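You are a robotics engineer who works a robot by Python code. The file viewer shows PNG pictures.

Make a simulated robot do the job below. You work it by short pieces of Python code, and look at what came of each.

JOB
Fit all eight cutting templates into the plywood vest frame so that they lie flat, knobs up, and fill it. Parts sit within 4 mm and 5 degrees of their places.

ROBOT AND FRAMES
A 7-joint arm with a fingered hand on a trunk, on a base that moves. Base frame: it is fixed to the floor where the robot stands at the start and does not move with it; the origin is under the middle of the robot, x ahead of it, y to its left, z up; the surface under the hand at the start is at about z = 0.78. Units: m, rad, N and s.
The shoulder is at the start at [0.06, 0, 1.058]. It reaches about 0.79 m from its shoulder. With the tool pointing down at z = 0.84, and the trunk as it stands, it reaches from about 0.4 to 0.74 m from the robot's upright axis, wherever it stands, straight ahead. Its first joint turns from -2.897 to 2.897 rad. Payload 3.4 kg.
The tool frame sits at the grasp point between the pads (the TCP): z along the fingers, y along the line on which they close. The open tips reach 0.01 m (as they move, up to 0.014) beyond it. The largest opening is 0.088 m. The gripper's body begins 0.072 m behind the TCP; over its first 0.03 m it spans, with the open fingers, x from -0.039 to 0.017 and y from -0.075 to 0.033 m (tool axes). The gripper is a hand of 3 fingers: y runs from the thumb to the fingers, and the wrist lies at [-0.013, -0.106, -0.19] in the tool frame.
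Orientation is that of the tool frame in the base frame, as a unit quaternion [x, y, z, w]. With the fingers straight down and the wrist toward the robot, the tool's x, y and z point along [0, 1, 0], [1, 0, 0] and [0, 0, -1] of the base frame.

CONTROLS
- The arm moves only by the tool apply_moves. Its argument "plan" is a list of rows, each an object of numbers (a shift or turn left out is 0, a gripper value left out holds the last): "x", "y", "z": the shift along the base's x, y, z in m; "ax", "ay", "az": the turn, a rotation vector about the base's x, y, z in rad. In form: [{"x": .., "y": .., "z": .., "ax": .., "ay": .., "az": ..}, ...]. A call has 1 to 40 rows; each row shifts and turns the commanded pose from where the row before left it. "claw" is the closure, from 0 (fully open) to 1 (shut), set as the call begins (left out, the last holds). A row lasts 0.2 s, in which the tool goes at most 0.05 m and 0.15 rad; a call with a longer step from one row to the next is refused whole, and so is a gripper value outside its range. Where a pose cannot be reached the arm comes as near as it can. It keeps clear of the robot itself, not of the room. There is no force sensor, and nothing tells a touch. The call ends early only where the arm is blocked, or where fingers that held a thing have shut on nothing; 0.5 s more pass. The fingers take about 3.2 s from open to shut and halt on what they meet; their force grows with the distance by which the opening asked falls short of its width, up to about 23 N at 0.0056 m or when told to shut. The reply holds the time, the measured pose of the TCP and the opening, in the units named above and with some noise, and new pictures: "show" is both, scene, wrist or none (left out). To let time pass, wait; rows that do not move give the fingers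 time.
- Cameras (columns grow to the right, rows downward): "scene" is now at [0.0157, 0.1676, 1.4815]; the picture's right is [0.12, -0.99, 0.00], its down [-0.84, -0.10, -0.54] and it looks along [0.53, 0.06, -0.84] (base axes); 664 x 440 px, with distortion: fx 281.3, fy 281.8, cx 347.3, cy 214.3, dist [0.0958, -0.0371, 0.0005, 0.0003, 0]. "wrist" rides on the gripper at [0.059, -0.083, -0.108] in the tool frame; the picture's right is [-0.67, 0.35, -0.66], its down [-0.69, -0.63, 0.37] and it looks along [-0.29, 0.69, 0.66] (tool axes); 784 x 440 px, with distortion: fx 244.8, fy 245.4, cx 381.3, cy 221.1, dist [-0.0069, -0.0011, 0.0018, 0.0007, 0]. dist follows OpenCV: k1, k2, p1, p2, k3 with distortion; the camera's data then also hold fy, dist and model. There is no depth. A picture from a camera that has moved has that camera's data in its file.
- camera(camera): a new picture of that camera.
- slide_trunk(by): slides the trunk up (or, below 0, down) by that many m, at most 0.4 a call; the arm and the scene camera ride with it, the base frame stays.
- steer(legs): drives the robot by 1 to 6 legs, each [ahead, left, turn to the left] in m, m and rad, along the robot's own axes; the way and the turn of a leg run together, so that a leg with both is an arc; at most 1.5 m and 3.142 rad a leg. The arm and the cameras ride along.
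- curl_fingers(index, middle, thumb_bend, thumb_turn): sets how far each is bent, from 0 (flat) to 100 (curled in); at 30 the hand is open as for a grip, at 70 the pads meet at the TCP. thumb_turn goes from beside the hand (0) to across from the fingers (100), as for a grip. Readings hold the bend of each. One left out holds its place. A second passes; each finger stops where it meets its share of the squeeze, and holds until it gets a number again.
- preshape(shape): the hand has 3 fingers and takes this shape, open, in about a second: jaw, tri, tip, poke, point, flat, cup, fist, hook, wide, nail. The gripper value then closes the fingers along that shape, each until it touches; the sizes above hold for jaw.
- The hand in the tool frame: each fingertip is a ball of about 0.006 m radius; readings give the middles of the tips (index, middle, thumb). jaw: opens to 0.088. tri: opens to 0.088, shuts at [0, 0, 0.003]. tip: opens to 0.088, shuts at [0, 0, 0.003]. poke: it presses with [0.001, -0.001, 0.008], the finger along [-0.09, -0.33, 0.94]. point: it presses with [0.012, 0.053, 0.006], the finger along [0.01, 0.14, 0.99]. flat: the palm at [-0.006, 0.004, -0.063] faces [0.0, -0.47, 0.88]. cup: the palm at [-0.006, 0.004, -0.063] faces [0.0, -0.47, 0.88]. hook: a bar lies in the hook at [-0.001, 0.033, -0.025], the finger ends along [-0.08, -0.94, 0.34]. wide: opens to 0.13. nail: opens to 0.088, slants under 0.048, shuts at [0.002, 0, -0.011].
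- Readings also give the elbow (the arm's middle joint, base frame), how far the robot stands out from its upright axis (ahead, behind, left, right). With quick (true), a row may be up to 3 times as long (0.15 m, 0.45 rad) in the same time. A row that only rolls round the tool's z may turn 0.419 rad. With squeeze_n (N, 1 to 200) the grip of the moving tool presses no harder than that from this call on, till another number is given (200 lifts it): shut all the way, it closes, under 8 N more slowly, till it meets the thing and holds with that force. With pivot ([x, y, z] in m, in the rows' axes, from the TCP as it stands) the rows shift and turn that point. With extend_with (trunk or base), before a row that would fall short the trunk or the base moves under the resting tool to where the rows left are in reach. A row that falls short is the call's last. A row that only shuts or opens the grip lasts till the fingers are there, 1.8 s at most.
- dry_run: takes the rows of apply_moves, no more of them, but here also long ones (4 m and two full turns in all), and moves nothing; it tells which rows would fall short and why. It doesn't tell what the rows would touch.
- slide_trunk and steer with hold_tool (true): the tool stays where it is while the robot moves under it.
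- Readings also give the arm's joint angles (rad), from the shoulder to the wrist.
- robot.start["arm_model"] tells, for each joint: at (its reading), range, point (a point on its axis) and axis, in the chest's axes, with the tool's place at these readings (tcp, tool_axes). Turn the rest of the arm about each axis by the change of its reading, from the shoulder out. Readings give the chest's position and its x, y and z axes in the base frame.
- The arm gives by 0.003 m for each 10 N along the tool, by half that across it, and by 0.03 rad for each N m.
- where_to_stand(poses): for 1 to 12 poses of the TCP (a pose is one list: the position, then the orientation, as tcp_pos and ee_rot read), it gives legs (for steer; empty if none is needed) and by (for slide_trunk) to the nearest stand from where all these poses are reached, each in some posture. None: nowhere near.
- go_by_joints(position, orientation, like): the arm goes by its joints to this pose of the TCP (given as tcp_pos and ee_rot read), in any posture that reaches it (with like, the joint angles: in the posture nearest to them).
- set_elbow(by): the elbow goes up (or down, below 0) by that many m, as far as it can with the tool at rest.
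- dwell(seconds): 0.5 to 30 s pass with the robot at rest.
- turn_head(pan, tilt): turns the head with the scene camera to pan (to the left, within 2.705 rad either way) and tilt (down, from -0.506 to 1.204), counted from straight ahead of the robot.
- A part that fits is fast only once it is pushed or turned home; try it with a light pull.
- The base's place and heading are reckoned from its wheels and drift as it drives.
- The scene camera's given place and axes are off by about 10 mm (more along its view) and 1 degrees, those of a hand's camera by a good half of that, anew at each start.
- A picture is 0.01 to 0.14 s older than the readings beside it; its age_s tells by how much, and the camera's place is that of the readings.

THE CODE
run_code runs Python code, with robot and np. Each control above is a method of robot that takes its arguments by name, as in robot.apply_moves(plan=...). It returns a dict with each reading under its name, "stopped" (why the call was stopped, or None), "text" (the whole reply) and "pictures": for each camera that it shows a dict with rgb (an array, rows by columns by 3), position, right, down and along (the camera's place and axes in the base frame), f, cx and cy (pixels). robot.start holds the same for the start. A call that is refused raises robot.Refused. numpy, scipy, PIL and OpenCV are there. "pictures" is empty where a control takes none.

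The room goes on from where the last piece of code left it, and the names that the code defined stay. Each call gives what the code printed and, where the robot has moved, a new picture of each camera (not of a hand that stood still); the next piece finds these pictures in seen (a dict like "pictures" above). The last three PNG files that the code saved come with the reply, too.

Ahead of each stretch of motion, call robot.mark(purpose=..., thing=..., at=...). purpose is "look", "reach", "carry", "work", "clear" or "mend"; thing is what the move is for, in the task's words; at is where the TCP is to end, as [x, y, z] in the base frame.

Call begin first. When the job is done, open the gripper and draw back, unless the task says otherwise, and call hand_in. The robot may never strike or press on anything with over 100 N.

Request:
begin()

```text
The code runs in /workdir/runs/start0.
clock: 0.0
tcp_pos: [0.3932, -0.0823, 1.035]
ee_rot: [0.707, 0.707, 0.001, 0.0]
grip_width: 0.0874
shape: jaw
bend: [30.0, 30.0, 30.0, 97.0]
fingertips: [[0.0051, 0.049, 0.0013], [-0.0086, 0.0505, 0.003], [-0.0007, -0.0502, 0.0008]]
joint angles: [0.141, -0.335, -0.215, 2.302, 0.274, 0.574, -0.552]
elbow: [0.0055, 0.0, 1.3154]
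trunk travel left (down, up): [-0.531, 0.059]
robot x, y, heading: [-0.0011, -0.0019, -0.002]
stands out: [0.458, 0.245, 0.242, 0.236]
chest position: [-0.0007, 0.001, 1.058]
chest axes: [[1.0, 0.0, 0.0007], [0.0, 1.0, -0.0004], [-0.0007, 0.0004, 1.0]]
head pan, tilt: [0.115, 1.007]
at 0 s; pictures: scene, wrist
```

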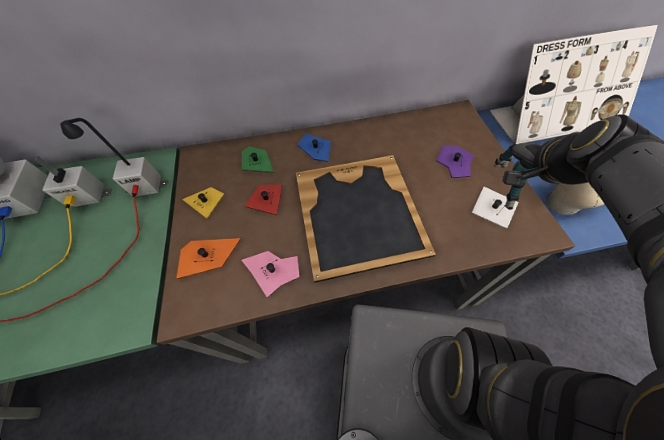

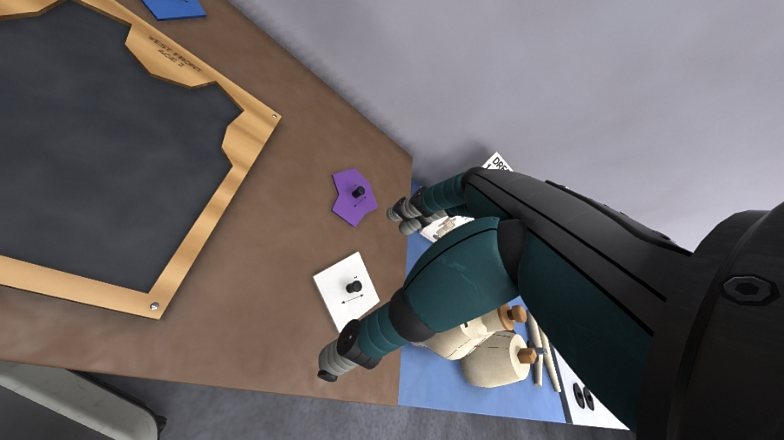

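```python
import cv2, json, time
from PIL import Image
print(robot.start.keys())
print(robot.start['text'])
for k,p in robot.start['pictures'].items():
    print(k,{a:b for a,b in p.items() if a!='rgb'})
print(robot.start['arm_model'])
s=robot.start['pictures']['scene']['rgb']
Image.fromarray(s[110:320,160:540]).resize((380*4,210*4),Image.BICUBIC).save('s0.png')
w=robot.start['pictures']['wrist']['rgb']
Image.fromarray(w).resize((784*2,880),Image.BICUBIC).save('w0.png')
```

```text
dict_keys(['stopped', 'text', 'clock', 'tcp_pos', 'ee_rot', 'grip_width', 'shape', 'bend', 'fingertips', 'joint angles', 'elbow', 'trunk travel left (down, up)', 'robot x, y, heading', 'stands out', 'chest position', 'chest axes', 'head pan, tilt', 'pictures', 'arm_model'])
clock: 0.0
tcp_pos: [0.3932, -0.0823, 1.035]
ee_rot: [0.707, 0.707, 0.001, 0.0]
grip_width: 0.0874
shape: jaw
bend: [30.0, 30.0, 30.0, 97.0]
fingertips: [[0.0051, 0.049, 0.0013], [-0.0086, 0.0505, 0.003], [-0.0007, -0.0502, 0.0008]]
joint angles: [0.141, -0.335, -0.215, 2.302, 0.274, 0.574, -0.552]
elbow: [0.0055, 0.0, 1.3154]
trunk travel left (down, up): [-0.531, 0.059]
robot x, y, heading: [-0.0011, -0.0019, -0.002]
stands out: [0.458, 0.245, 0.242, 0.236]
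chest position: [-0.0007, 0.001, 1.058]
chest axes: [[1.0, 0.0, 0.0007], [0.0, 1.0, -0.0004], [-0.0007, 0.0004, 1.0]]
head pan, tilt: [0.115, 1.007]
scene {'position': array([0.0157, 0.1676, 1.4815]), 'right': array([ 1.158e-01, -9.933e-01,  5.000e-04]), 'down': array([-0.839 , -0.0981, -0.5352]), 'along': array([ 0.5316,  0.0615, -0.8447]), 'f': 281.3, 'cx': 347.3, 'cy': 214.3, 'fy': 281.8, 'dist': array([ 0.0958, -0.0371,  0.0005,  0.0003,  0.    ]), 'model': 'radial', 'age_s': 0.037}
wrist {'position': array([ 0.3124, -0.0224,  1.1422]), 'right': array([ 0.3477, -0.6693,  0.6566]), 'down': array([-0.6286, -0.686 , -0.3665]), 'along': array([ 0.6957, -0.2853, -0.6592]), 'f': 244.8, 'cx': 381.3, 'cy': 221.1, 'fy': 245.4, 'dist': array([-0.0069, -0.0011,  0.0018,  0.0007,  0.    ]), 'model': 'radial', 'age_s': 0.044}
{'at': [0.14224, -0.33475, -0.21398, 2.30261, 0.27437, 0.57421, -0.55205], 'range': [[-2.86234, 2.86234], [-1.46608, 2.05949], [-2.56563, 2.56563], [0.03491, 2.56563], [-2.86234, 2.86234], [-2.00713, 2.00713], [-3.00197, 3.00197]], 'point': [[0.0606, -0.0004, -0.1532], [0.0607, -0.0005, 0.0003], [0.0354, 0.0031, 0.0741], [0.0065, -0.0001, 0.2573], [0.1054, -0.0351, 0.2496], [0.29, -0.0952, 0.1666], [0.3321, -0.0952, 0.1107]], 'axis': [[-0.0007, 0.0004, -1.0], [0.1417, 0.9899, 0.0003], [-0.3246, 0.0462, 0.9447], [0.3371, 0.9389, 0.07], [0.8744, -0.2847, -0.393], [0.4191, 0.8513, 0.3157], [0.6013, 0.0003, -0.799]], 'slides': [False, False, False, False, False, False, False], 'tcp': [0.3958, -0.0824, -0.0233], 'tool_axes': [[0.0, 1.0, 0.0004], [1.0, 0.0, -0.0007], [-0.0007, 0.0004, -1.0]]}
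at 0 s; pictures: s0.png, w0.png
```

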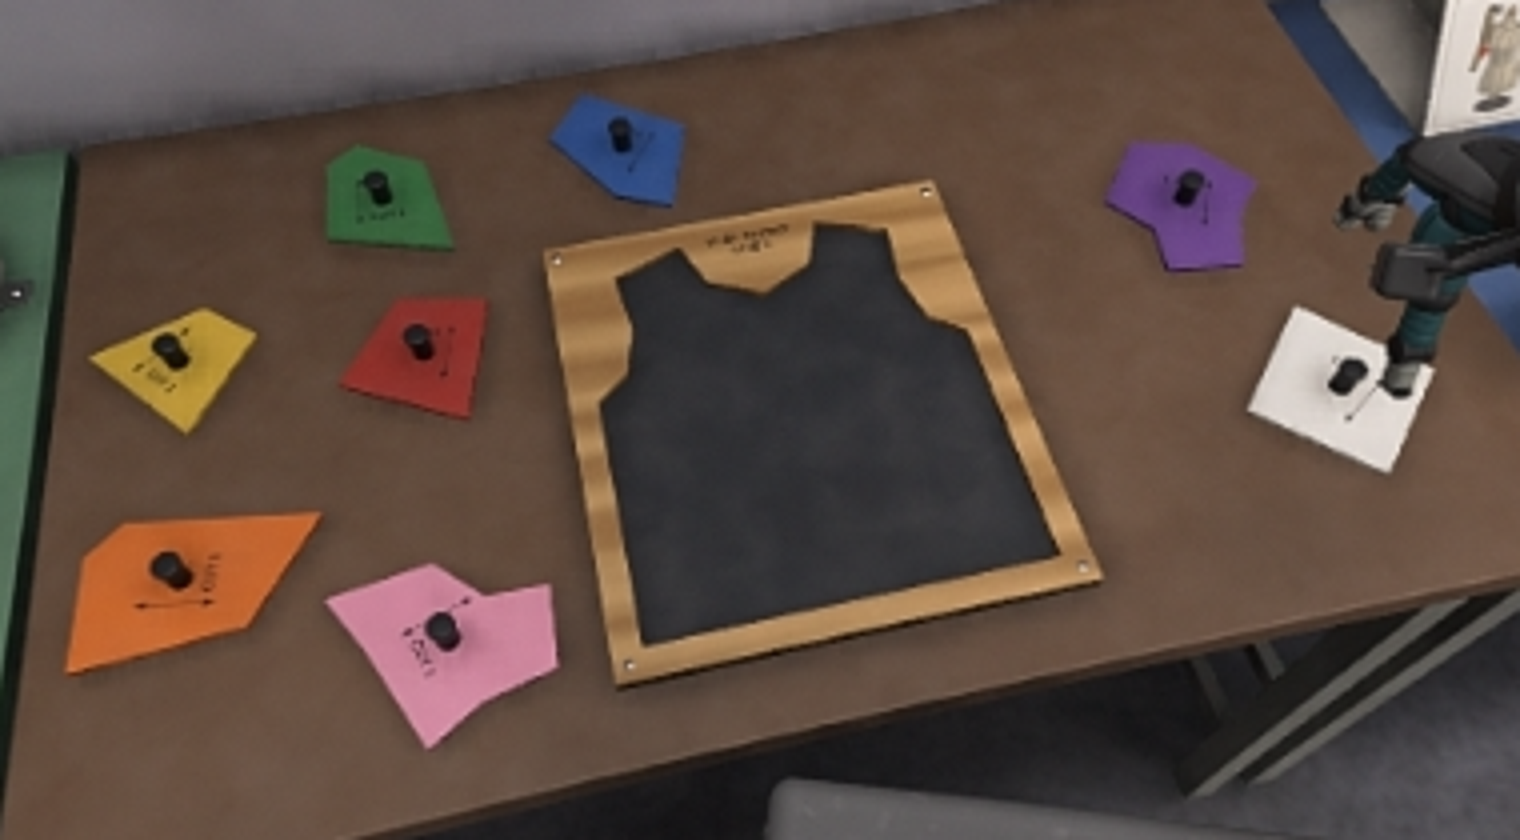

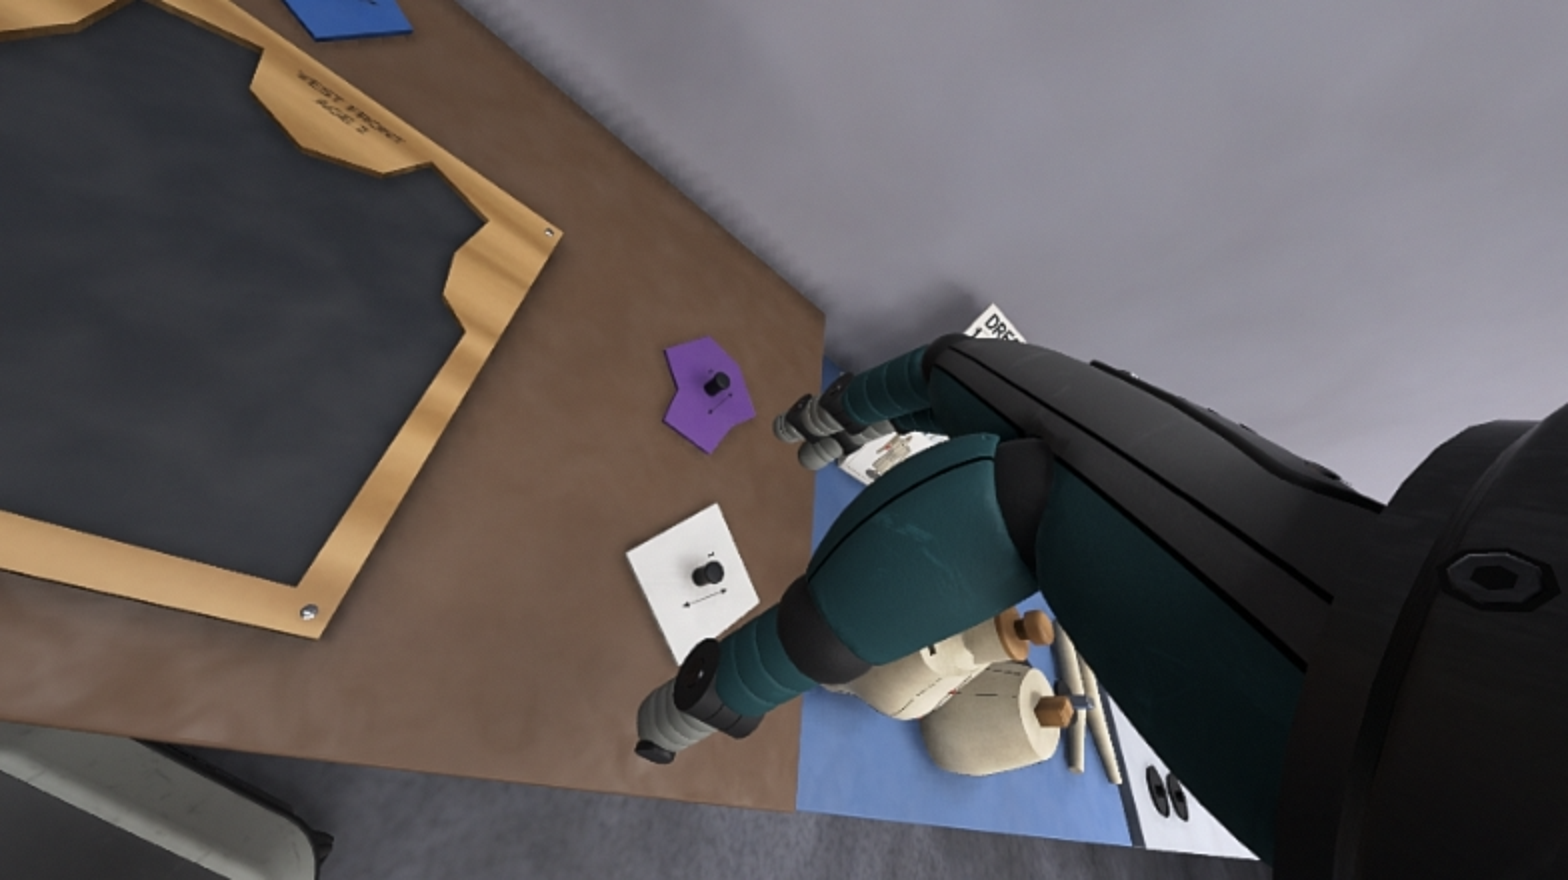

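```python
from scipy.spatial.transform import Rotation as Rot
from scipy.optimize import least_squares
def grab(cam,n=8):
    ps=[];rs=[]
    for i in range(n):
        r=robot.camera(camera=cam); ps.append(r['pictures'][cam]); rs.append(r)
    p=dict(ps[-1]); p['rgb']=np.mean([q['rgb'].astype(np.float32) for q in ps],0)
    for k in ['position','right','down','along']:
        p[k+'_sd']=np.std([q[k] for q in ps],0)
        p[k]=np.mean([q[k] for q in ps],0)
    p['r']={k:v for k,v in rs[-1].items() if k!='pictures'}
    p['all']=ps
    p['rs']=[{k:v for k,v in r.items() if k!='pictures'} for r in rs]
    return p
S0=grab('scene',10); W0=grab('wrist',10)
print(S0['r']['text'])
for p in (S0,W0):
    print({a:b for a,b in p.items() if a not in('rgb','all','r','rs')})
    print(np.std([q['rgb'].astype(float) for q in p['all']],0).mean())
def camR(p):
    R=np.array([p['right'],p['down'],p['along']]).T
    U,_,Vt=np.linalg.svd(R); return U@Vt
def KK(p): return np.array([[p['f'],0,p['cx']],[0,p['fy'],p['cy']],[0,0,1.]])
def proj(p,X,R=None,t=None):
    R=camR(p) if R is None else R; t=p['position'] if t is None else t
    X=np.asarray(X,float); c=(X-t)@R
    x=c[...,0]/c[...,2]; y=c[...,1]/c[...,2]
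    k1,k2,p1,p2,k3=p['dist']; r2=x*x+y*y
    g=1+k1*r2+k2*r2*r2+k3*r2**3
    xd=x*g+2*p1*x*y+p2*(r2+2*x*x); yd=y*g+p1*(r2+2*y*y)+2*p2*x*y
    return np.stack([p['f']*xd+p['cx'],p['fy']*yd+p['cy']],-1)
def rays(p,uv,R=None):
    R=camR(p) if R is None else R
    uv=np.asarray(uv,float).reshape(-1,1,2)
    n=cv2.undistortPointsIter(uv,KK(p),np.asarray(p['dist'],float),None,None,(cv2.TERM_CRITERIA_COUNT|cv2.TERM_CRITERIA_EPS,50,1e-10)).reshape(-1,2)
    return np.c_[n,np.ones(len(n))]@R.T
def unproj(p,uv,z,R=None,t=None):
    t=p['position'] if t is None else t
    d=rays(p,uv,R); s=(z-t[2])/d[:,2]
    return t+d*s[:,None]
def ortho(p,z,x0,x1,y0,y1,res=0.0005,R=None,t=None):
    xs=np.arange(x1,x0,-res); ys=np.arange(y1,y0,-res)
    X,Y=np.meshgrid(xs,ys,indexing='ij')
    P=np.stack([X,Y,np.full_like(X,z)],-1)
    uv=proj(p,P,R,t).astype(np.float32)
    RR=camR(p) if R is None else R; tt=p['position'] if t is None else t
    c=(P-tt)@RR
    bad=(c[...,2]<=0)|(np.hypot(c[...,0],c[...,1])>2.2*c[...,2]); uv[bad]=-10
    return np.clip(cv2.remap(p['rgb'].astype(np.float32),uv[...,0],uv[...,1],cv2.INTER_CUBIC),0,255).astype(np.uint8)
Image.fromarray(ortho(S0,0.78,0.2,0.85,-0.4,0.75,0.0007)).save('o_s.png')
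Image.fromarray(ortho(W0,0.78,0.2,0.85,-0.4,0.75,0.0007)).save('o_w.png')
```

```text
taken
{'position': array([0.0157, 0.1676, 1.4815]), 'right': array([ 1.158e-01, -9.933e-01,  5.000e-04]), 'down': array([-0.839 , -0.0981, -0.5352]), 'along': array([ 0.5316,  0.0615, -0.8447]), 'f': 281.3, 'cx': 347.3, 'cy': 214.3, 'fy': 281.8, 'dist': array([ 0.0958, -0.0371,  0.0005,  0.0003,  0.    ]), 'model': 'radial', 'age_s': 0.037, 'position_sd': array([3.46944695e-18, 0.00000000e+00, 2.22044605e-16]), 'right_sd': array([1.38777878e-17, 1.11022302e-16, 1.08420217e-19]), 'down_sd': array([2.22044605e-16, 1.38777878e-17, 1.11022302e-16]), 'along_sd': array([0.00000000e+00, 0.00000000e+00, 2.22044605e-16])}
0.7069685760762803
{'position': array([ 0.3124, -0.0224,  1.1422]), 'right': array([ 0.3477, -0.6693,  0.6566]), 'down': array([-0.6286, -0.686 , -0.3665]), 'along': array([ 0.6957, -0.2853, -0.6592]), 'f': 244.8, 'cx': 381.3, 'cy': 221.1, 'fy': 245.4, 'dist': array([-0.0069, -0.0011,  0.0018,  0.0007,  0.    ]), 'model': 'radial', 'age_s': 0.044, 'position_sd': array([5.55111512e-17, 0.00000000e+00, 2.22044605e-16]), 'right_sd': array([5.55111512e-17, 1.11022302e-16, 0.00000000e+00]), 'down_sd': array([1.11022302e-16, 0.00000000e+00, 5.55111512e-17]), 'along_sd': array([1.11022302e-16, 5.55111512e-17, 1.11022302e-16])}
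3.298683561833842
at 0 s; pictures: o_s.png, o_w.png
```

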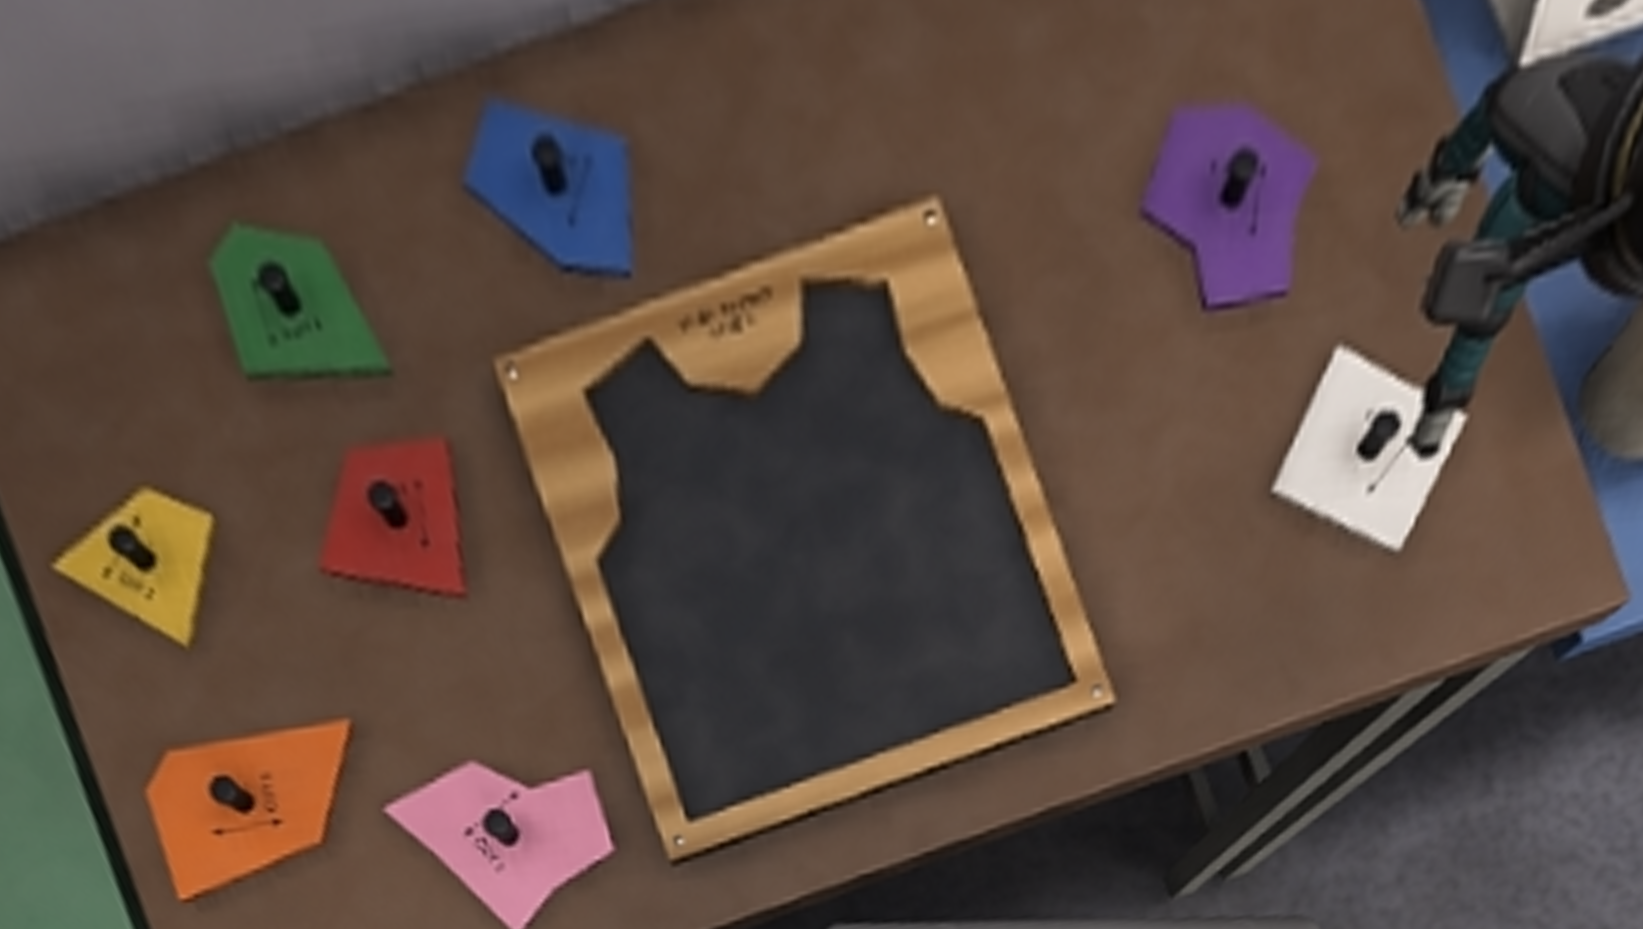

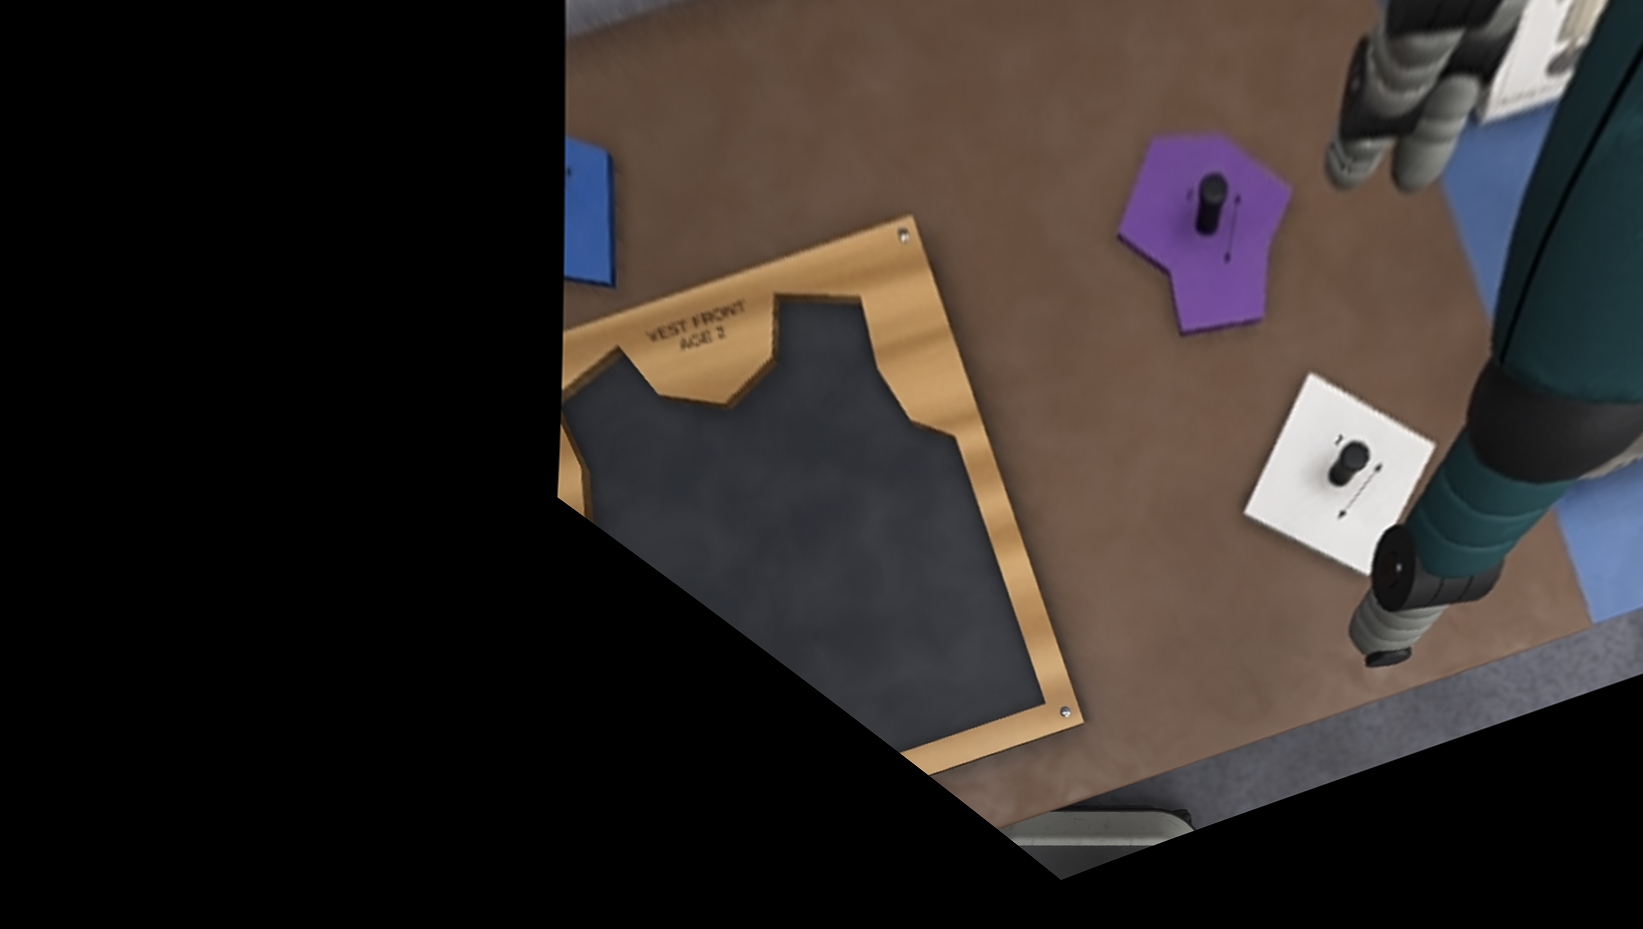

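```python
px={'cav':[(690,820),(1075,682),(984,416),(940,402),(905,350),(888,279),(803,277),(801,342),(755,390),(685,383),(650,337),(585,390),(615,455),(618,520),(598,558)],
'outer':[(672,858),(1114,702),(937,196),(495,360)],
'green':[(237,221),(322,240),(390,372),(248,376),(210,264)],
'blue':[(488,99),(627,138),(631,273),(563,268),(464,182)],
'purple':[(1178,106),(1248,103),(1317,160),(1296,215),(1288,292),(1206,306),(1194,245),(1143,210)],
'white':[(1339,345),(1467,415),(1400,550),(1272,490)],
'red':[(350,443),(446,438),(465,595),(320,568)],
'yellow':[(146,486),(214,516),(190,645),(52,565)],
'orange':[(168,750),(351,719),(322,840),(182,899),(147,792)],
'pink':[(472,761),(526,789),(590,770),(613,849),(553,890),(517,935),(384,808)]}
def area(P): return 0.5*np.sum(P[:,0]*np.roll(P[:,1],-1)-P[:,1]*np.roll(P[:,0],-1))
def centroid(P):
    c=P[:,0]*np.roll(P[:,1],-1)-P[:,1]*np.roll(P[:,0],-1)
    return ((P+np.roll(P,-1,0))*c[:,None]).sum(0)/(3*c.sum())
def desc(P):
    e=np.roll(P,-1,0)-P; L=np.linalg.norm(e,axis=1); a=np.arctan2(e[:,1],e[:,0])
    ang=180-np.degrees((a-np.roll(a,1)+np.pi)%(2*np.pi)-np.pi)
    return ' '.join(f'<{i}:{A:.0f}> {l*1000:.1f}' for i,(A,l) in enumerate(zip(ang,L)))
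poly0={}
for k,v in px.items():
    v=np.array(v,float); P=np.c_[0.85-v[:,1]*0.0007,0.75-v[:,0]*0.0007]
    if area(P)<0: P=P[::-1]
    poly0[k]=P; print(k,round(area(P)*1e4,1),centroid(P).round(3),desc(P))
names=['green','blue','purple','white','red','yellow','orange','pink']
print(sum(area(poly0[k]) for k in names)*1e4)
```

```text
cav 808.8 [0.46 0.18] <0:90> 286.3 <1:91> 196.8 <2:127> 32.3 <3:218> 43.9 <4:200> 51.1 <5:105> 59.5 <6:90> 45.5 <7:222> 46.5 <8:232> 49.2 <9:227> 40.5 <10:88> 58.7 <11:104> 50.1 <12:202> 45.5 <13:210> 30.1 <14:133> 194.4
outer 1226.0 [0.48  0.187] <0:90> 328.1 <1:90> 375.2 <2:89> 330.0 <3:91> 370.0
green 89.8 [0.636 0.546] <0:129> 82.8 <1:107> 99.4 <2:64> 103.9 <3:130> 61.0 <4:110> 35.5
blue 98.0 [0.72  0.361] <0:115> 91.8 <1:143> 47.7 <2:84> 94.5 <3:107> 101.1 <4:90> 60.5
purple 115.0 [ 0.712 -0.113] <0:106> 43.3 <1:224> 43.5 <2:91> 58.2 <3:106> 54.2 <4:195> 41.2 <5:109> 62.6 <6:138> 49.0 <7:111> 76.8
white 109.1 [ 0.535 -0.208] <0:90> 99.0 <1:91> 105.5 <2:92> 102.1 <3:86> 111.8
red 83.5 [0.489 0.472] <0:87> 103.2 <1:73> 110.7 <2:94> 67.3 <3:106> 90.0
yellow 68.4 [0.458 0.647] <0:70> 111.7 <1:70> 91.8 <2:103> 52.0 <3:116> 86.0
orange 114.3 [0.289 0.578] <0:135> 78.8 <1:85> 106.3 <2:126> 87.1 <3:67> 129.9 <4:126> 32.9
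pink 105.5 [0.266 0.395] <0:72> 128.7 <1:85> 40.3 <2:197> 50.9 <3:108> 57.6 <4:90> 46.7 <5:224> 42.6 <6:124> 69.8
783.7084500000008
at 0 s; pictures: none, as the robot has not moved
```

```python
def R2(a): return np.array([[np.cos(a),-np.sin(a)],[np.sin(a),np.cos(a)]])
cav=poly0['cav']; o=(cav[0]+cav[1])/2; ex=(cav[1]-cav[0]); a0=np.arctan2(ex[1],ex[0])
cavF=(cav-o)@R2(a0)
print(np.degrees(a0),(cavF*1000).round(0))
arrows={'green':[(257,283),(268,340)],'blue':[(588,157),(571,225)],'purple':[(1263,168),(1253,236)],'white':[(1408,437),(1369,493)],'red':[(419,481),(425,547)],'yellow':[(136,515),(150,560)],'orange':[(213,832),(283,822)],'pink':[(517,790),(465,837)]}
can=np.full((900,1600,3),255,np.uint8)
col={'green':(50,130,60),'blue':(40,80,170),'purple':(120,60,160),'white':(200,200,200),'red':(180,40,40),'yellow':(220,180,30),'orange':(230,110,40),'pink':(230,130,170)}
def dr(P,off,c,fill=True):
    q=(np.c_[P[:,0],-P[:,1]]*2000+off).astype(np.int32)
    if fill: cv2.fillPoly(can,[q],c)
    cv2.polylines(can,[q],True,(0,0,0),1,cv2.LINE_AA)
    for i,v in enumerate(q): cv2.putText(can,str(i),tuple(int(x) for x in v),0,0.5,(0,0,0))
dr(cavF,(330,800),None,False)
for i,k in enumerate(names):
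    v=np.array(arrows[k],float); d=np.array([-(v[1,1]-v[0,1]),-(v[1,0]-v[0,0])]); a=np.arctan2(d[1],d[0])
    P=(poly0[k]-centroid(poly0[k]))@R2(np.pi/2-a).T
    dr(P,(820+(i%3)*310,150+(i//3)*300),col[k])
Image.fromarray(can).save('p.png')
try:
    import shapely; print('shapely')
except Exception as e: print(e)
```

```text
-70.28021043546946 [[-143.   -0.]
 [ 143.   -0.]
 [ 146.  197.]
 [ 120.  216.]
 [ 110.  259.]
 [ 115.  310.]
 [  60.  331.]
 [  43.  289.]
 [   1.  268.]
 [ -43.  289.]
 [ -55.  328.]
 [-111.  308.]
 [-106.  258.]
 [-120.  215.]
 [-142.  194.]]
No module named 'shapely'
at 0 s; pictures: p.png
```

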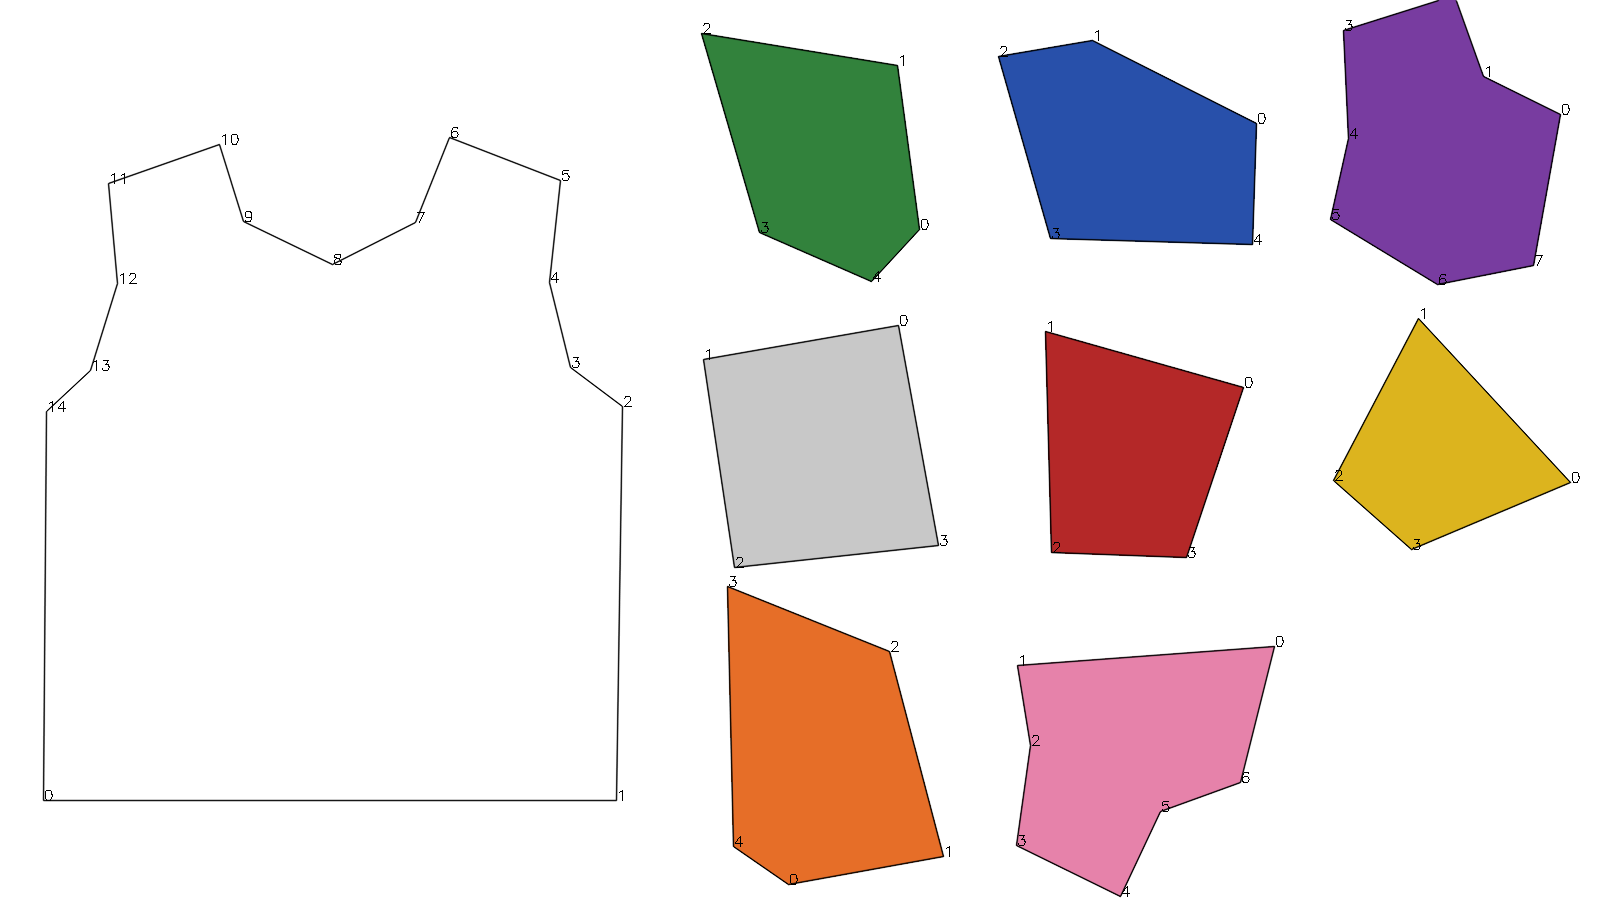

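```python
def crop(p,x0,y0,x1,y1,s,name=None):
    im=np.clip(p['rgb'][y0:y1,x0:x1],0,255).astype(np.uint8)
    im=cv2.resize(im,None,fx=s,fy=s,interpolation=cv2.INTER_CUBIC)
    if name: Image.fromarray(im).save(name)
    return im
a=crop(W0,310,155,400,245,8); b=crop(W0,300,245,390,335,8)
Image.fromarray(np.hstack([a,b])).save('z1.png')
crop(W0,90,0,300,130,7,'z2.png')
crop(S0,0,0,664,440,2.3,'z3.png')
def tri(obs):
    A=np.zeros((3,3));b=np.zeros(3)
    for p,uv in obs:
        d=rays(p,uv)[0]; d/=np.linalg.norm(d); M=np.eye(3)-np.outer(d,d); A+=M; b+=M@p['position']
    return np.linalg.solve(A,b)
print(tri([(S0,(503,323)),(W0,(155,420))]))
print(tri([(S0,(160+927/4,110+190/4)),(W0,(274,116))]))
print(tri([(S0,(160+1083/4,110+567/4)),(W0,(154,306))]))
```

```text
[ 0.23846058 -0.11507769  0.79904304]
[0.64822144 0.1017215  0.82371473]
[ 0.3433986  -0.00258083  0.8292451 ]
at 0 s; pictures: z1.png, z2.png, z3.png
```

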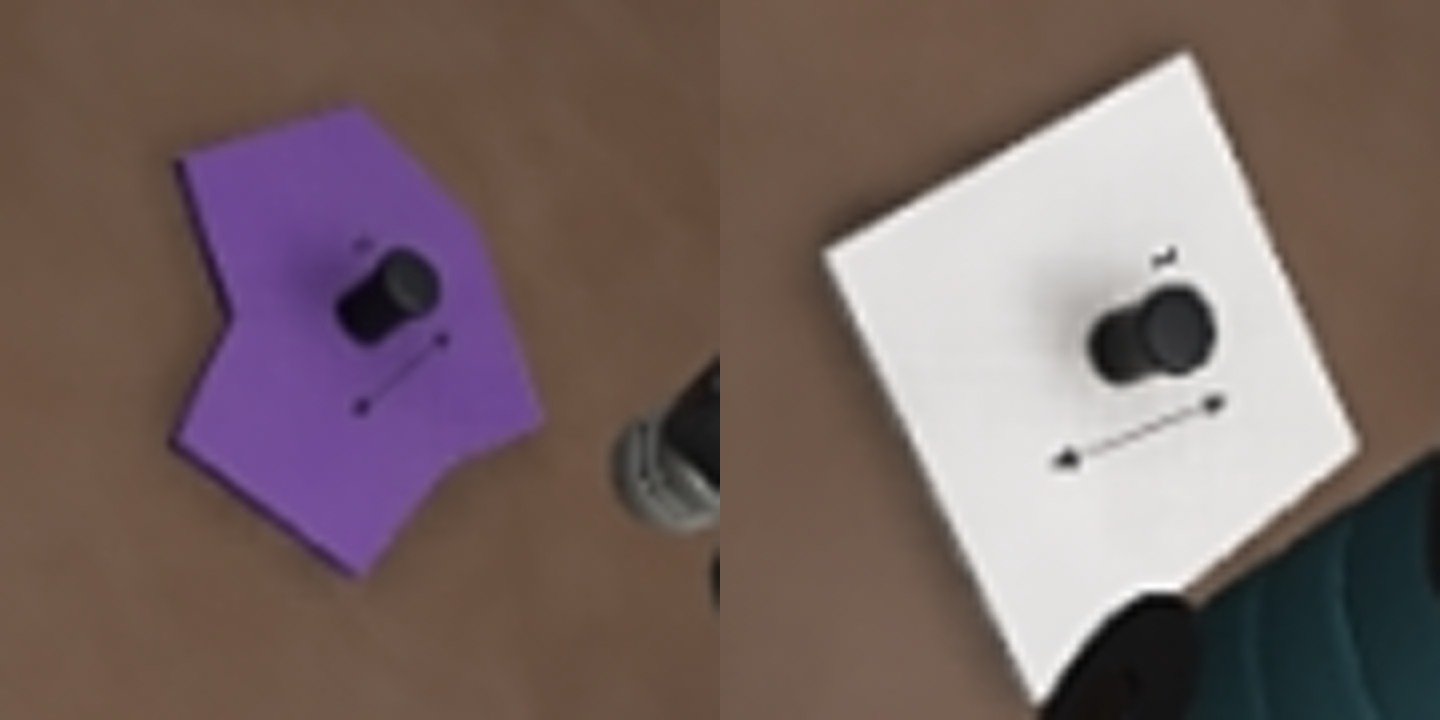

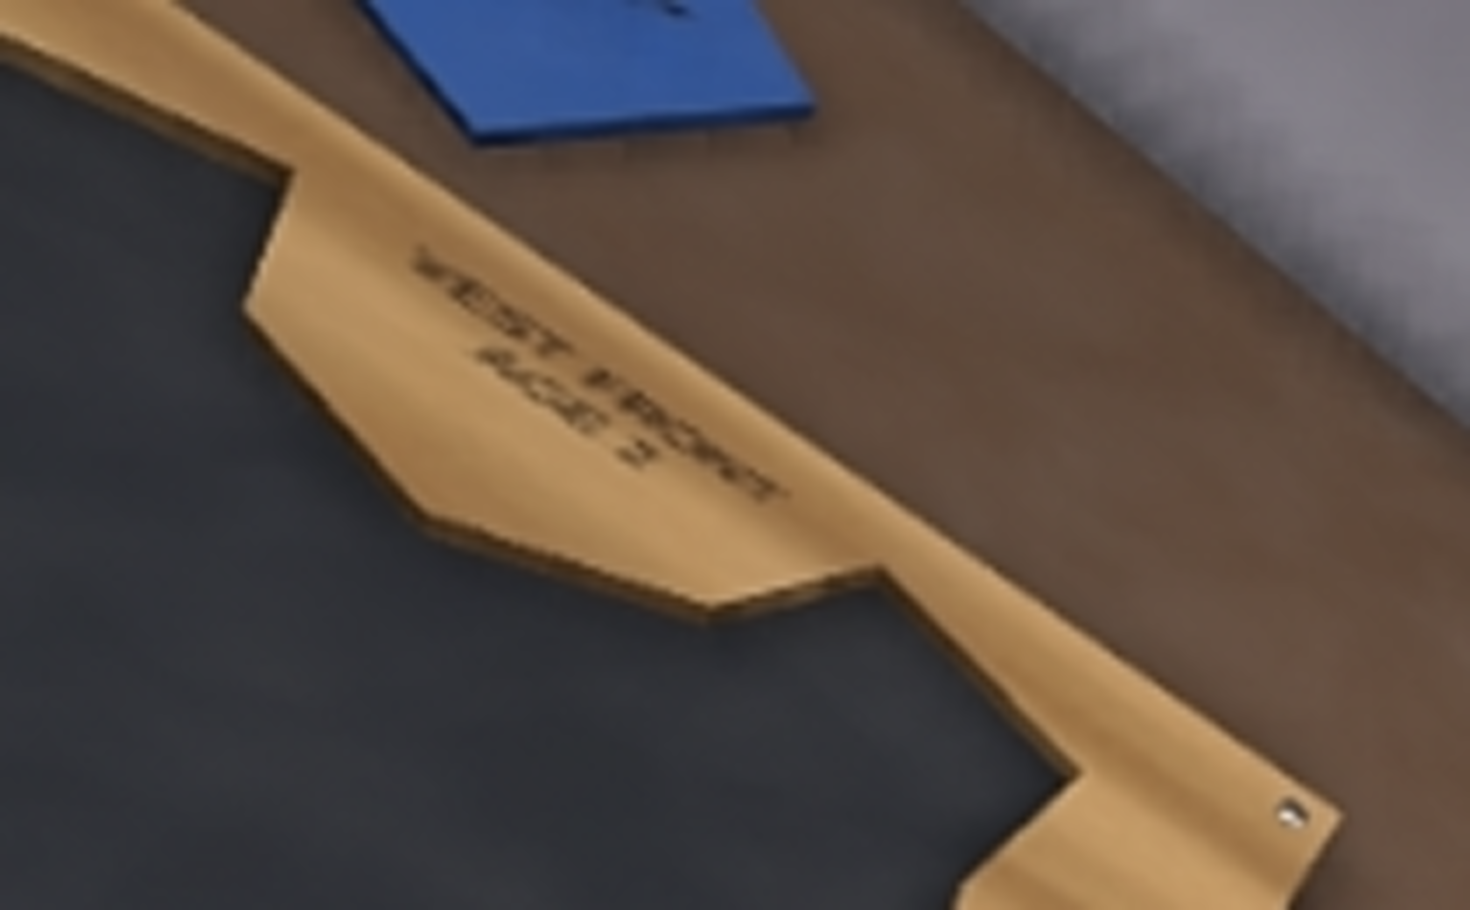

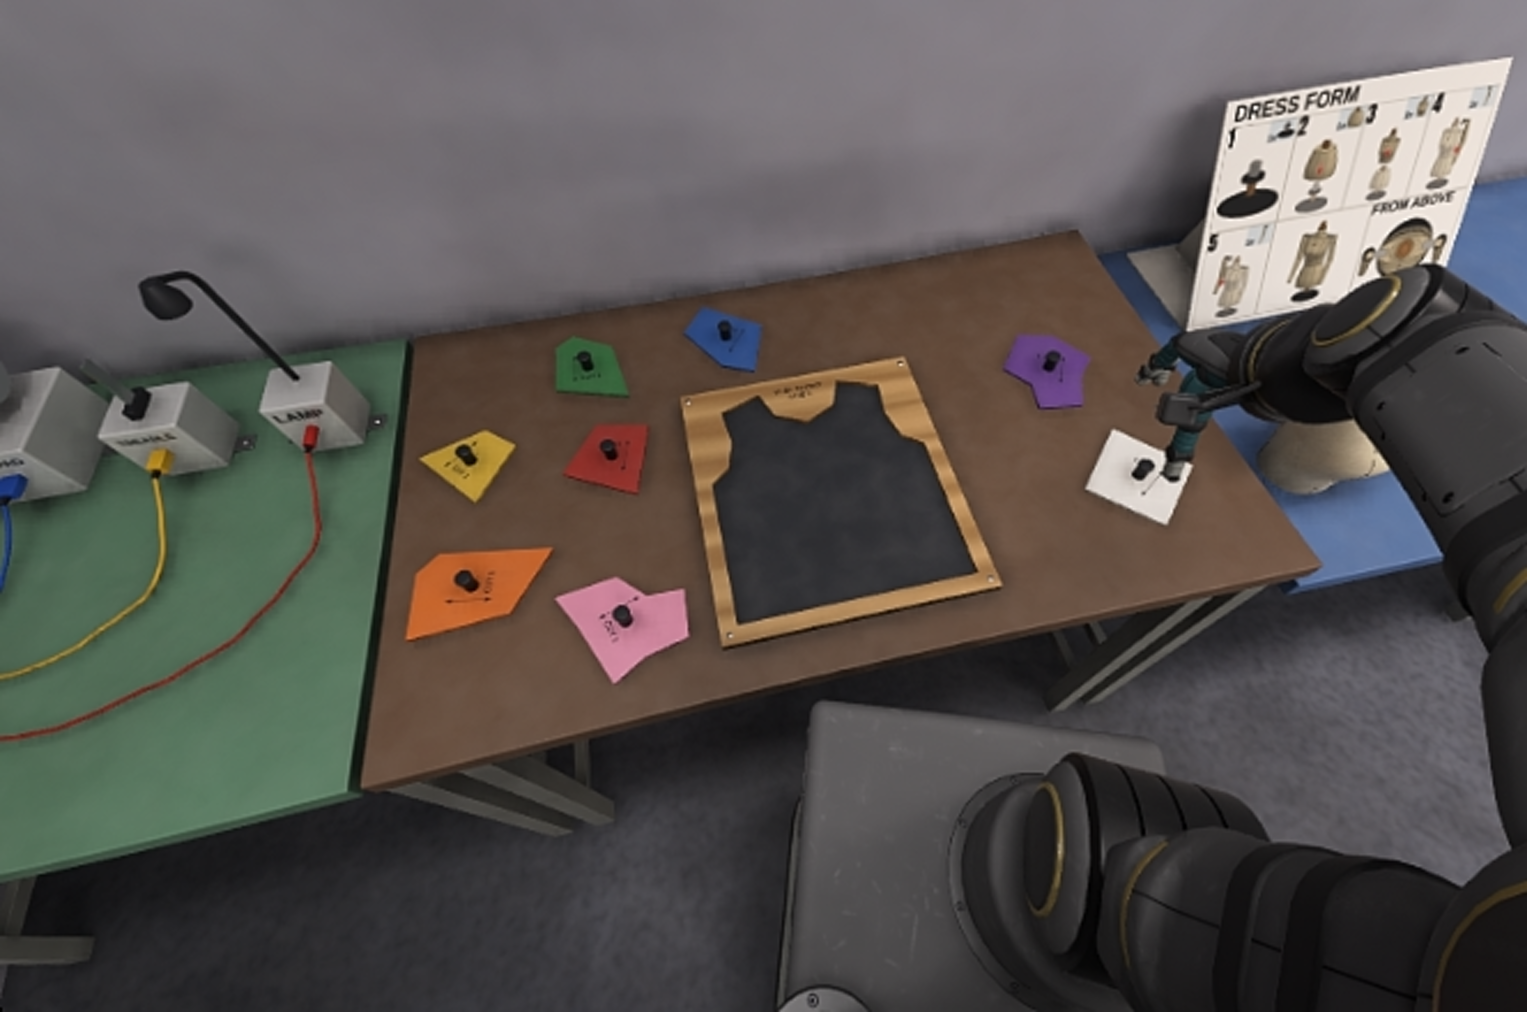

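```python
from scipy.special import ndtr
def T_(R,t):
    T=np.eye(4); T[:3,:3]=R; T[:3,3]=t; return T
def Tv(v): return T_(Rot.from_rotvec(v[3:6]).as_matrix(),v[:3])
def Tz(x,y,a,z=0.):
    c,s=np.cos(a),np.sin(a); return np.array([[c,-s,0,x],[s,c,0,y],[0,0,1,z],[0,0,0,1.]])
def inv(T): return T_(T[:3,:3].T,-T[:3,:3].T@T[:3,3])
def ap(T,X): return np.asarray(X)@T[:3,:3].T+T[:3,3]
def camT(p): return T_(camR(p),p['position'])
def P3(P,z=0.): return np.c_[P,np.full(len(P),z)]
def pj(p,Tc,X): return proj(p,X,Tc[:3,:3],Tc[:3,3])
def chroma(c): c=np.asarray(c,float); return c/np.linalg.norm(c)
def measure_edges(p,Tc,To,P,th,ref,hole=False,rng=2.5,seg=9,sig=0.62,ctol=0.12,skip=()):
    """P: CCW top polygon in object frame (z=0 top). returns list of (edge, undistorted xy, uv, delta, rms, w)"""
    img=p['rgb']; H,W=img.shape[:2]; out=[]; n=len(P); Tco=inv(Tc)@To
    for i in range(n):
        if i in skip: continue
        A=np.r_[P[i],0];B=np.r_[P[(i+1)%n],0]; e=(B-A)/np.linalg.norm(B-A); no=np.array([e[1],-e[0],0])*(-1 if hole else 1)
        ts=np.linspace(0,1,400); X=A+ts[:,None]*(B-A); c=ap(Tco,X)
        uv=pj(p,Tc,ap(To,X)); ok=(c[:,2]>0.02)&(np.hypot(c[:,0],c[:,1])<1.95*c[:,2])&(uv[:,0]>4)&(uv[:,0]<W-5)&(uv[:,1]>4)&(uv[:,1]<H-5)
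        if ok.sum()<5: continue
        X=X[ok];uv=uv[ok]; s=np.r_[0,np.cumsum(np.linalg.norm(np.diff(uv,axis=0),axis=1))]
        m=2.5; L=s[-1]-2*m
        if L<4: continue
        k=int(np.clip(round(L/seg),1,14)); hl=min(L/k/2,9)
        for j in range(k):
            sm=m+(j+.5)*L/k; Xm=np.array([np.interp(sm,s,X[:,a]) for a in range(3)])
            q=pj(p,Tc,ap(To,[Xm,Xm+e*1e-3,Xm+no*1e-3,Xm-[0,0,th]]))
            t=q[1]-q[0]; t/=np.linalg.norm(t); nn=np.array([t[1],-t[0]])
            if nn@(q[2]-q[0])<0: nn=-nn
            w=max(0,nn@(q[3]-q[0])); ppm=nn@(q[2]-q[0])
            r=int(hl+rng+w+6); x0=int(q[0,0]);y0=int(q[0,1])
            xs,ys=np.meshgrid(np.arange(max(0,x0-r),min(W,x0+r+1)),np.arange(max(0,y0-r),min(H,y0+r+1)))
            D=np.stack([xs-q[0,0],ys-q[0,1]],-1); dA=D@nn; aA=D@t
            # coarse: outermost transition from the ref colour nearest to the prediction
            dd=np.arange(-rng-2,rng+2.01,0.25); aa=np.linspace(-hl,hl,7)
            G=(q[0]+dd[:,None,None]*nn+aa[None,:,None]*t).astype(np.float32)
            pr=cv2.remap(img.astype(np.float32) if img.dtype!=np.float32 else img,G[...,0],G[...,1],cv2.INTER_LINEAR,borderMode=cv2.BORDER_REPLICATE).mean(1)
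            best=None
            for a in range(8,len(dd)-8):
                ci=pr[a-7]
                if np.linalg.norm(chroma(ci+1e-3)-chroma(ref))>ctol or np.linalg.norm(ci)<0.55*np.linalg.norm(ref): continue
                g=np.linalg.norm(pr[a+2]-ci)-np.linalg.norm(pr[a-2]-ci)
                g*=1-0.25*(dd[a]/rng)**2
                if best is None or g>best[0]: best=(g,dd[a])
            if best is None or best[0]<6: continue
            d0=best[1]; ww=w if w<2.6 else 99
            sel=(abs(aA)<=hl)&(dA>d0-2.6)&(dA<d0+(2.0+w if ww<50 else min(w-0.9,2.4)))
            d=dA[sel]; I=img[ys[sel],xs[sel]].astype(float)
            if len(d)<12: continue
            res=[];ds=d0+np.arange(-1.2,1.21,0.1);cs=[]
            for de in ds:
                f1=ndtr((d-de)/sig)
                if ww>50 or w<0.1: M=np.c_[1-f1,f1]; Y=I
                else:
                    f2=ndtr((d-de-w)/sig); M=np.vstack([np.c_[1-f1,f1-f2,f2],np.array([-0.45,1,0])*0.25*np.sqrt(len(d))]); Y=np.vstack([I,np.zeros(3)])
                C=np.linalg.solve(M.T@M+1e-9*np.eye(M.shape[1]),M.T@Y); res.append(((M@C-Y)**2).mean()); cs.append(C)
            b=int(np.argmin(res))
            if b in(0,len(ds)-1): continue
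            de=ds[b]+0.1*0.5*(res[b-1]-res[b+1])/(res[b-1]-2*res[b]+res[b+1]); C=cs[b]
            con=np.linalg.norm(C[0]-C[1])
            if np.linalg.norm(chroma(C[0])-chroma(ref))>ctol or np.sqrt(res[b])>0.13*con: continue
            u=q[0]+de*nn
            out.append(dict(e=i,uv=u,xy=rays(p,u,np.eye(3))[0],d=de,rms=np.sqrt(res[b])/con,w=w,top=C[0],bg=C[-1],side=C[1],ppm=ppm,X=Xm))
    return out
def sample_col(p,Tc,X):
    uv=pj(p,Tc,X); return np.median([p['rgb'][int(round(v)),int(round(u))] for u,v in uv if 0<=u<p['rgb'].shape[1]-1 and 0<=v<439],0)
REF={}
for k in names:
    c=centroid(poly0[k]); REF[k]=sample_col(S0,camT(S0),P3(c+(poly0[k]-c)*0.7,0.78))
REF['cav']=REF['outer']=np.array([180,135,82.])
print(REF)
def overlay(p,Tc,items,box,s,name,meas=()):
    x0,y0,x1,y1=box; im=crop(p,x0,y0,x1,y1,s).copy()
    f=lambda uv:((np.asarray(uv)-[x0,y0]+.5)*s-.5)
    for To,P in items:
        Q=np.vstack([np.linspace(P[i],P[(i+1)%len(P)],12) for i in range(len(P))]); X=ap(To,P3(Q)); c=ap(inv(Tc),X)
        ok=(c[:,2]>0.02)&(np.hypot(c[:,0],c[:,1])<2.2*c[:,2]); q=(f(pj(p,Tc,X))*16)
        for a in range(len(q)-1):
            if ok[a] and ok[a+1]: cv2.line(im,tuple(int(v) for v in q[a]),tuple(int(v) for v in q[a+1]),(0,255,255),1,cv2.LINE_AA,4)
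    for m in meas: cv2.circle(im,tuple(int(v) for v in f(m['uv'])*16),32,(255,0,255),-1,cv2.LINE_AA,4)
    Image.fromarray(im).save(name)
allm=[]
for k in poly0:
    m=measure_edges(S0,camT(S0),Tz(0,0,0,.78),poly0[k],0.005,REF[k],hole=k=='cav',seg=7); allm+=m
    print(k,len(m),np.round([x['d'] for x in m],1)[:20],np.mean([x['rms'] for x in m]).round(3))
overlay(S0,camT(S0),[],(160,120,540,310),4,'ov.png',allm)
```

```text
{'green': array([54.4, 97.9, 59. ], dtype=float32), 'blue': array([ 46.6,  75.3, 130.3], dtype=float32), 'purple': array([104.6 ,  68.2 , 132.75], dtype=float32), 'white': array([221.3 , 213.95, 208.35], dtype=float32), 'red': array([140.35,  48.65,  43.3 ], dtype=float32), 'yellow': array([184.95001, 148.1    ,  54.5    ], dtype=float32), 'orange': array([194.7,  99.7,  46.1], dtype=float32), 'pink': array([205.3, 133.2, 155.1], dtype=float32), 'cav': array([180., 135.,  82.]), 'outer': array([180., 135.,  82.])}
cav 44 [-0.4 -0.2 -0.3 -0.4 -0.3 -0.4 -0.4 -0.3 -0.4 -0.3 -0.4 -0.3 -0.3 -0.4
 -0.4 -0.4 -0.4 -0.3 -0.2 -0. ] 0.058
outer 55 [ 0.2  0.2  0.1  0.1 -0.   0.1 -0.1 -0.1 -0.2 -0.1 -0.2 -0.3 -0.2 -0.2
  0.4  0.4  0.3  0.3  0.3  0.4] 0.081
green 12 [ 0.2  0.5 -0.6 -0.5 -0.5 -0.6  0.3  0.1  0.  -0.3 -0.4  0.3] 0.048
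blue 9 [-0.1 -0.2 -0.4 -0.1 -0.2 -0.1  0.   0.   0.1] 0.043
purple 10 [-0.1 -0.1 -0.  -0.4 -0.1  0.1 -0.1 -0.3  0.3  0.3] 0.045
white 14 [-0.1  0.   0.   0.1  0.2 -0.1 -0.1  0.  -0.1 -0.1  0.1  0.4  0.3  0.2] 0.04
red 13 [ 0.3  0.2  0.1  0.1 -0.3 -0.1  0.1  0.2 -0.3 -0.7  0.2  0.2  0.3] 0.044
yellow 12 [ 0.3  0.4  0.5  0.5 -0.6 -0.5 -0.5 -0.4 -0.2 -0.   0.   0.1] 0.044
orange 20 [ 0.4  0.6  0.8  0.1  0.3  0.2  0.3  0.   0.1 -0.3 -0.2 -0.2 -0.1 -0.
 -0.  -0.1 -0.1 -0.1 -0.2  0.2] 0.042
pink 18 [ 0.  -0.5 -0.6 -0.4 -0.3 -0.1 -0.2 -0.2 -0.2 -0.  -0.  -0.2  0.2 -0.
  0.3  0.2  0.1  0.2] 0.042
at 0 s; pictures: ov.png
```

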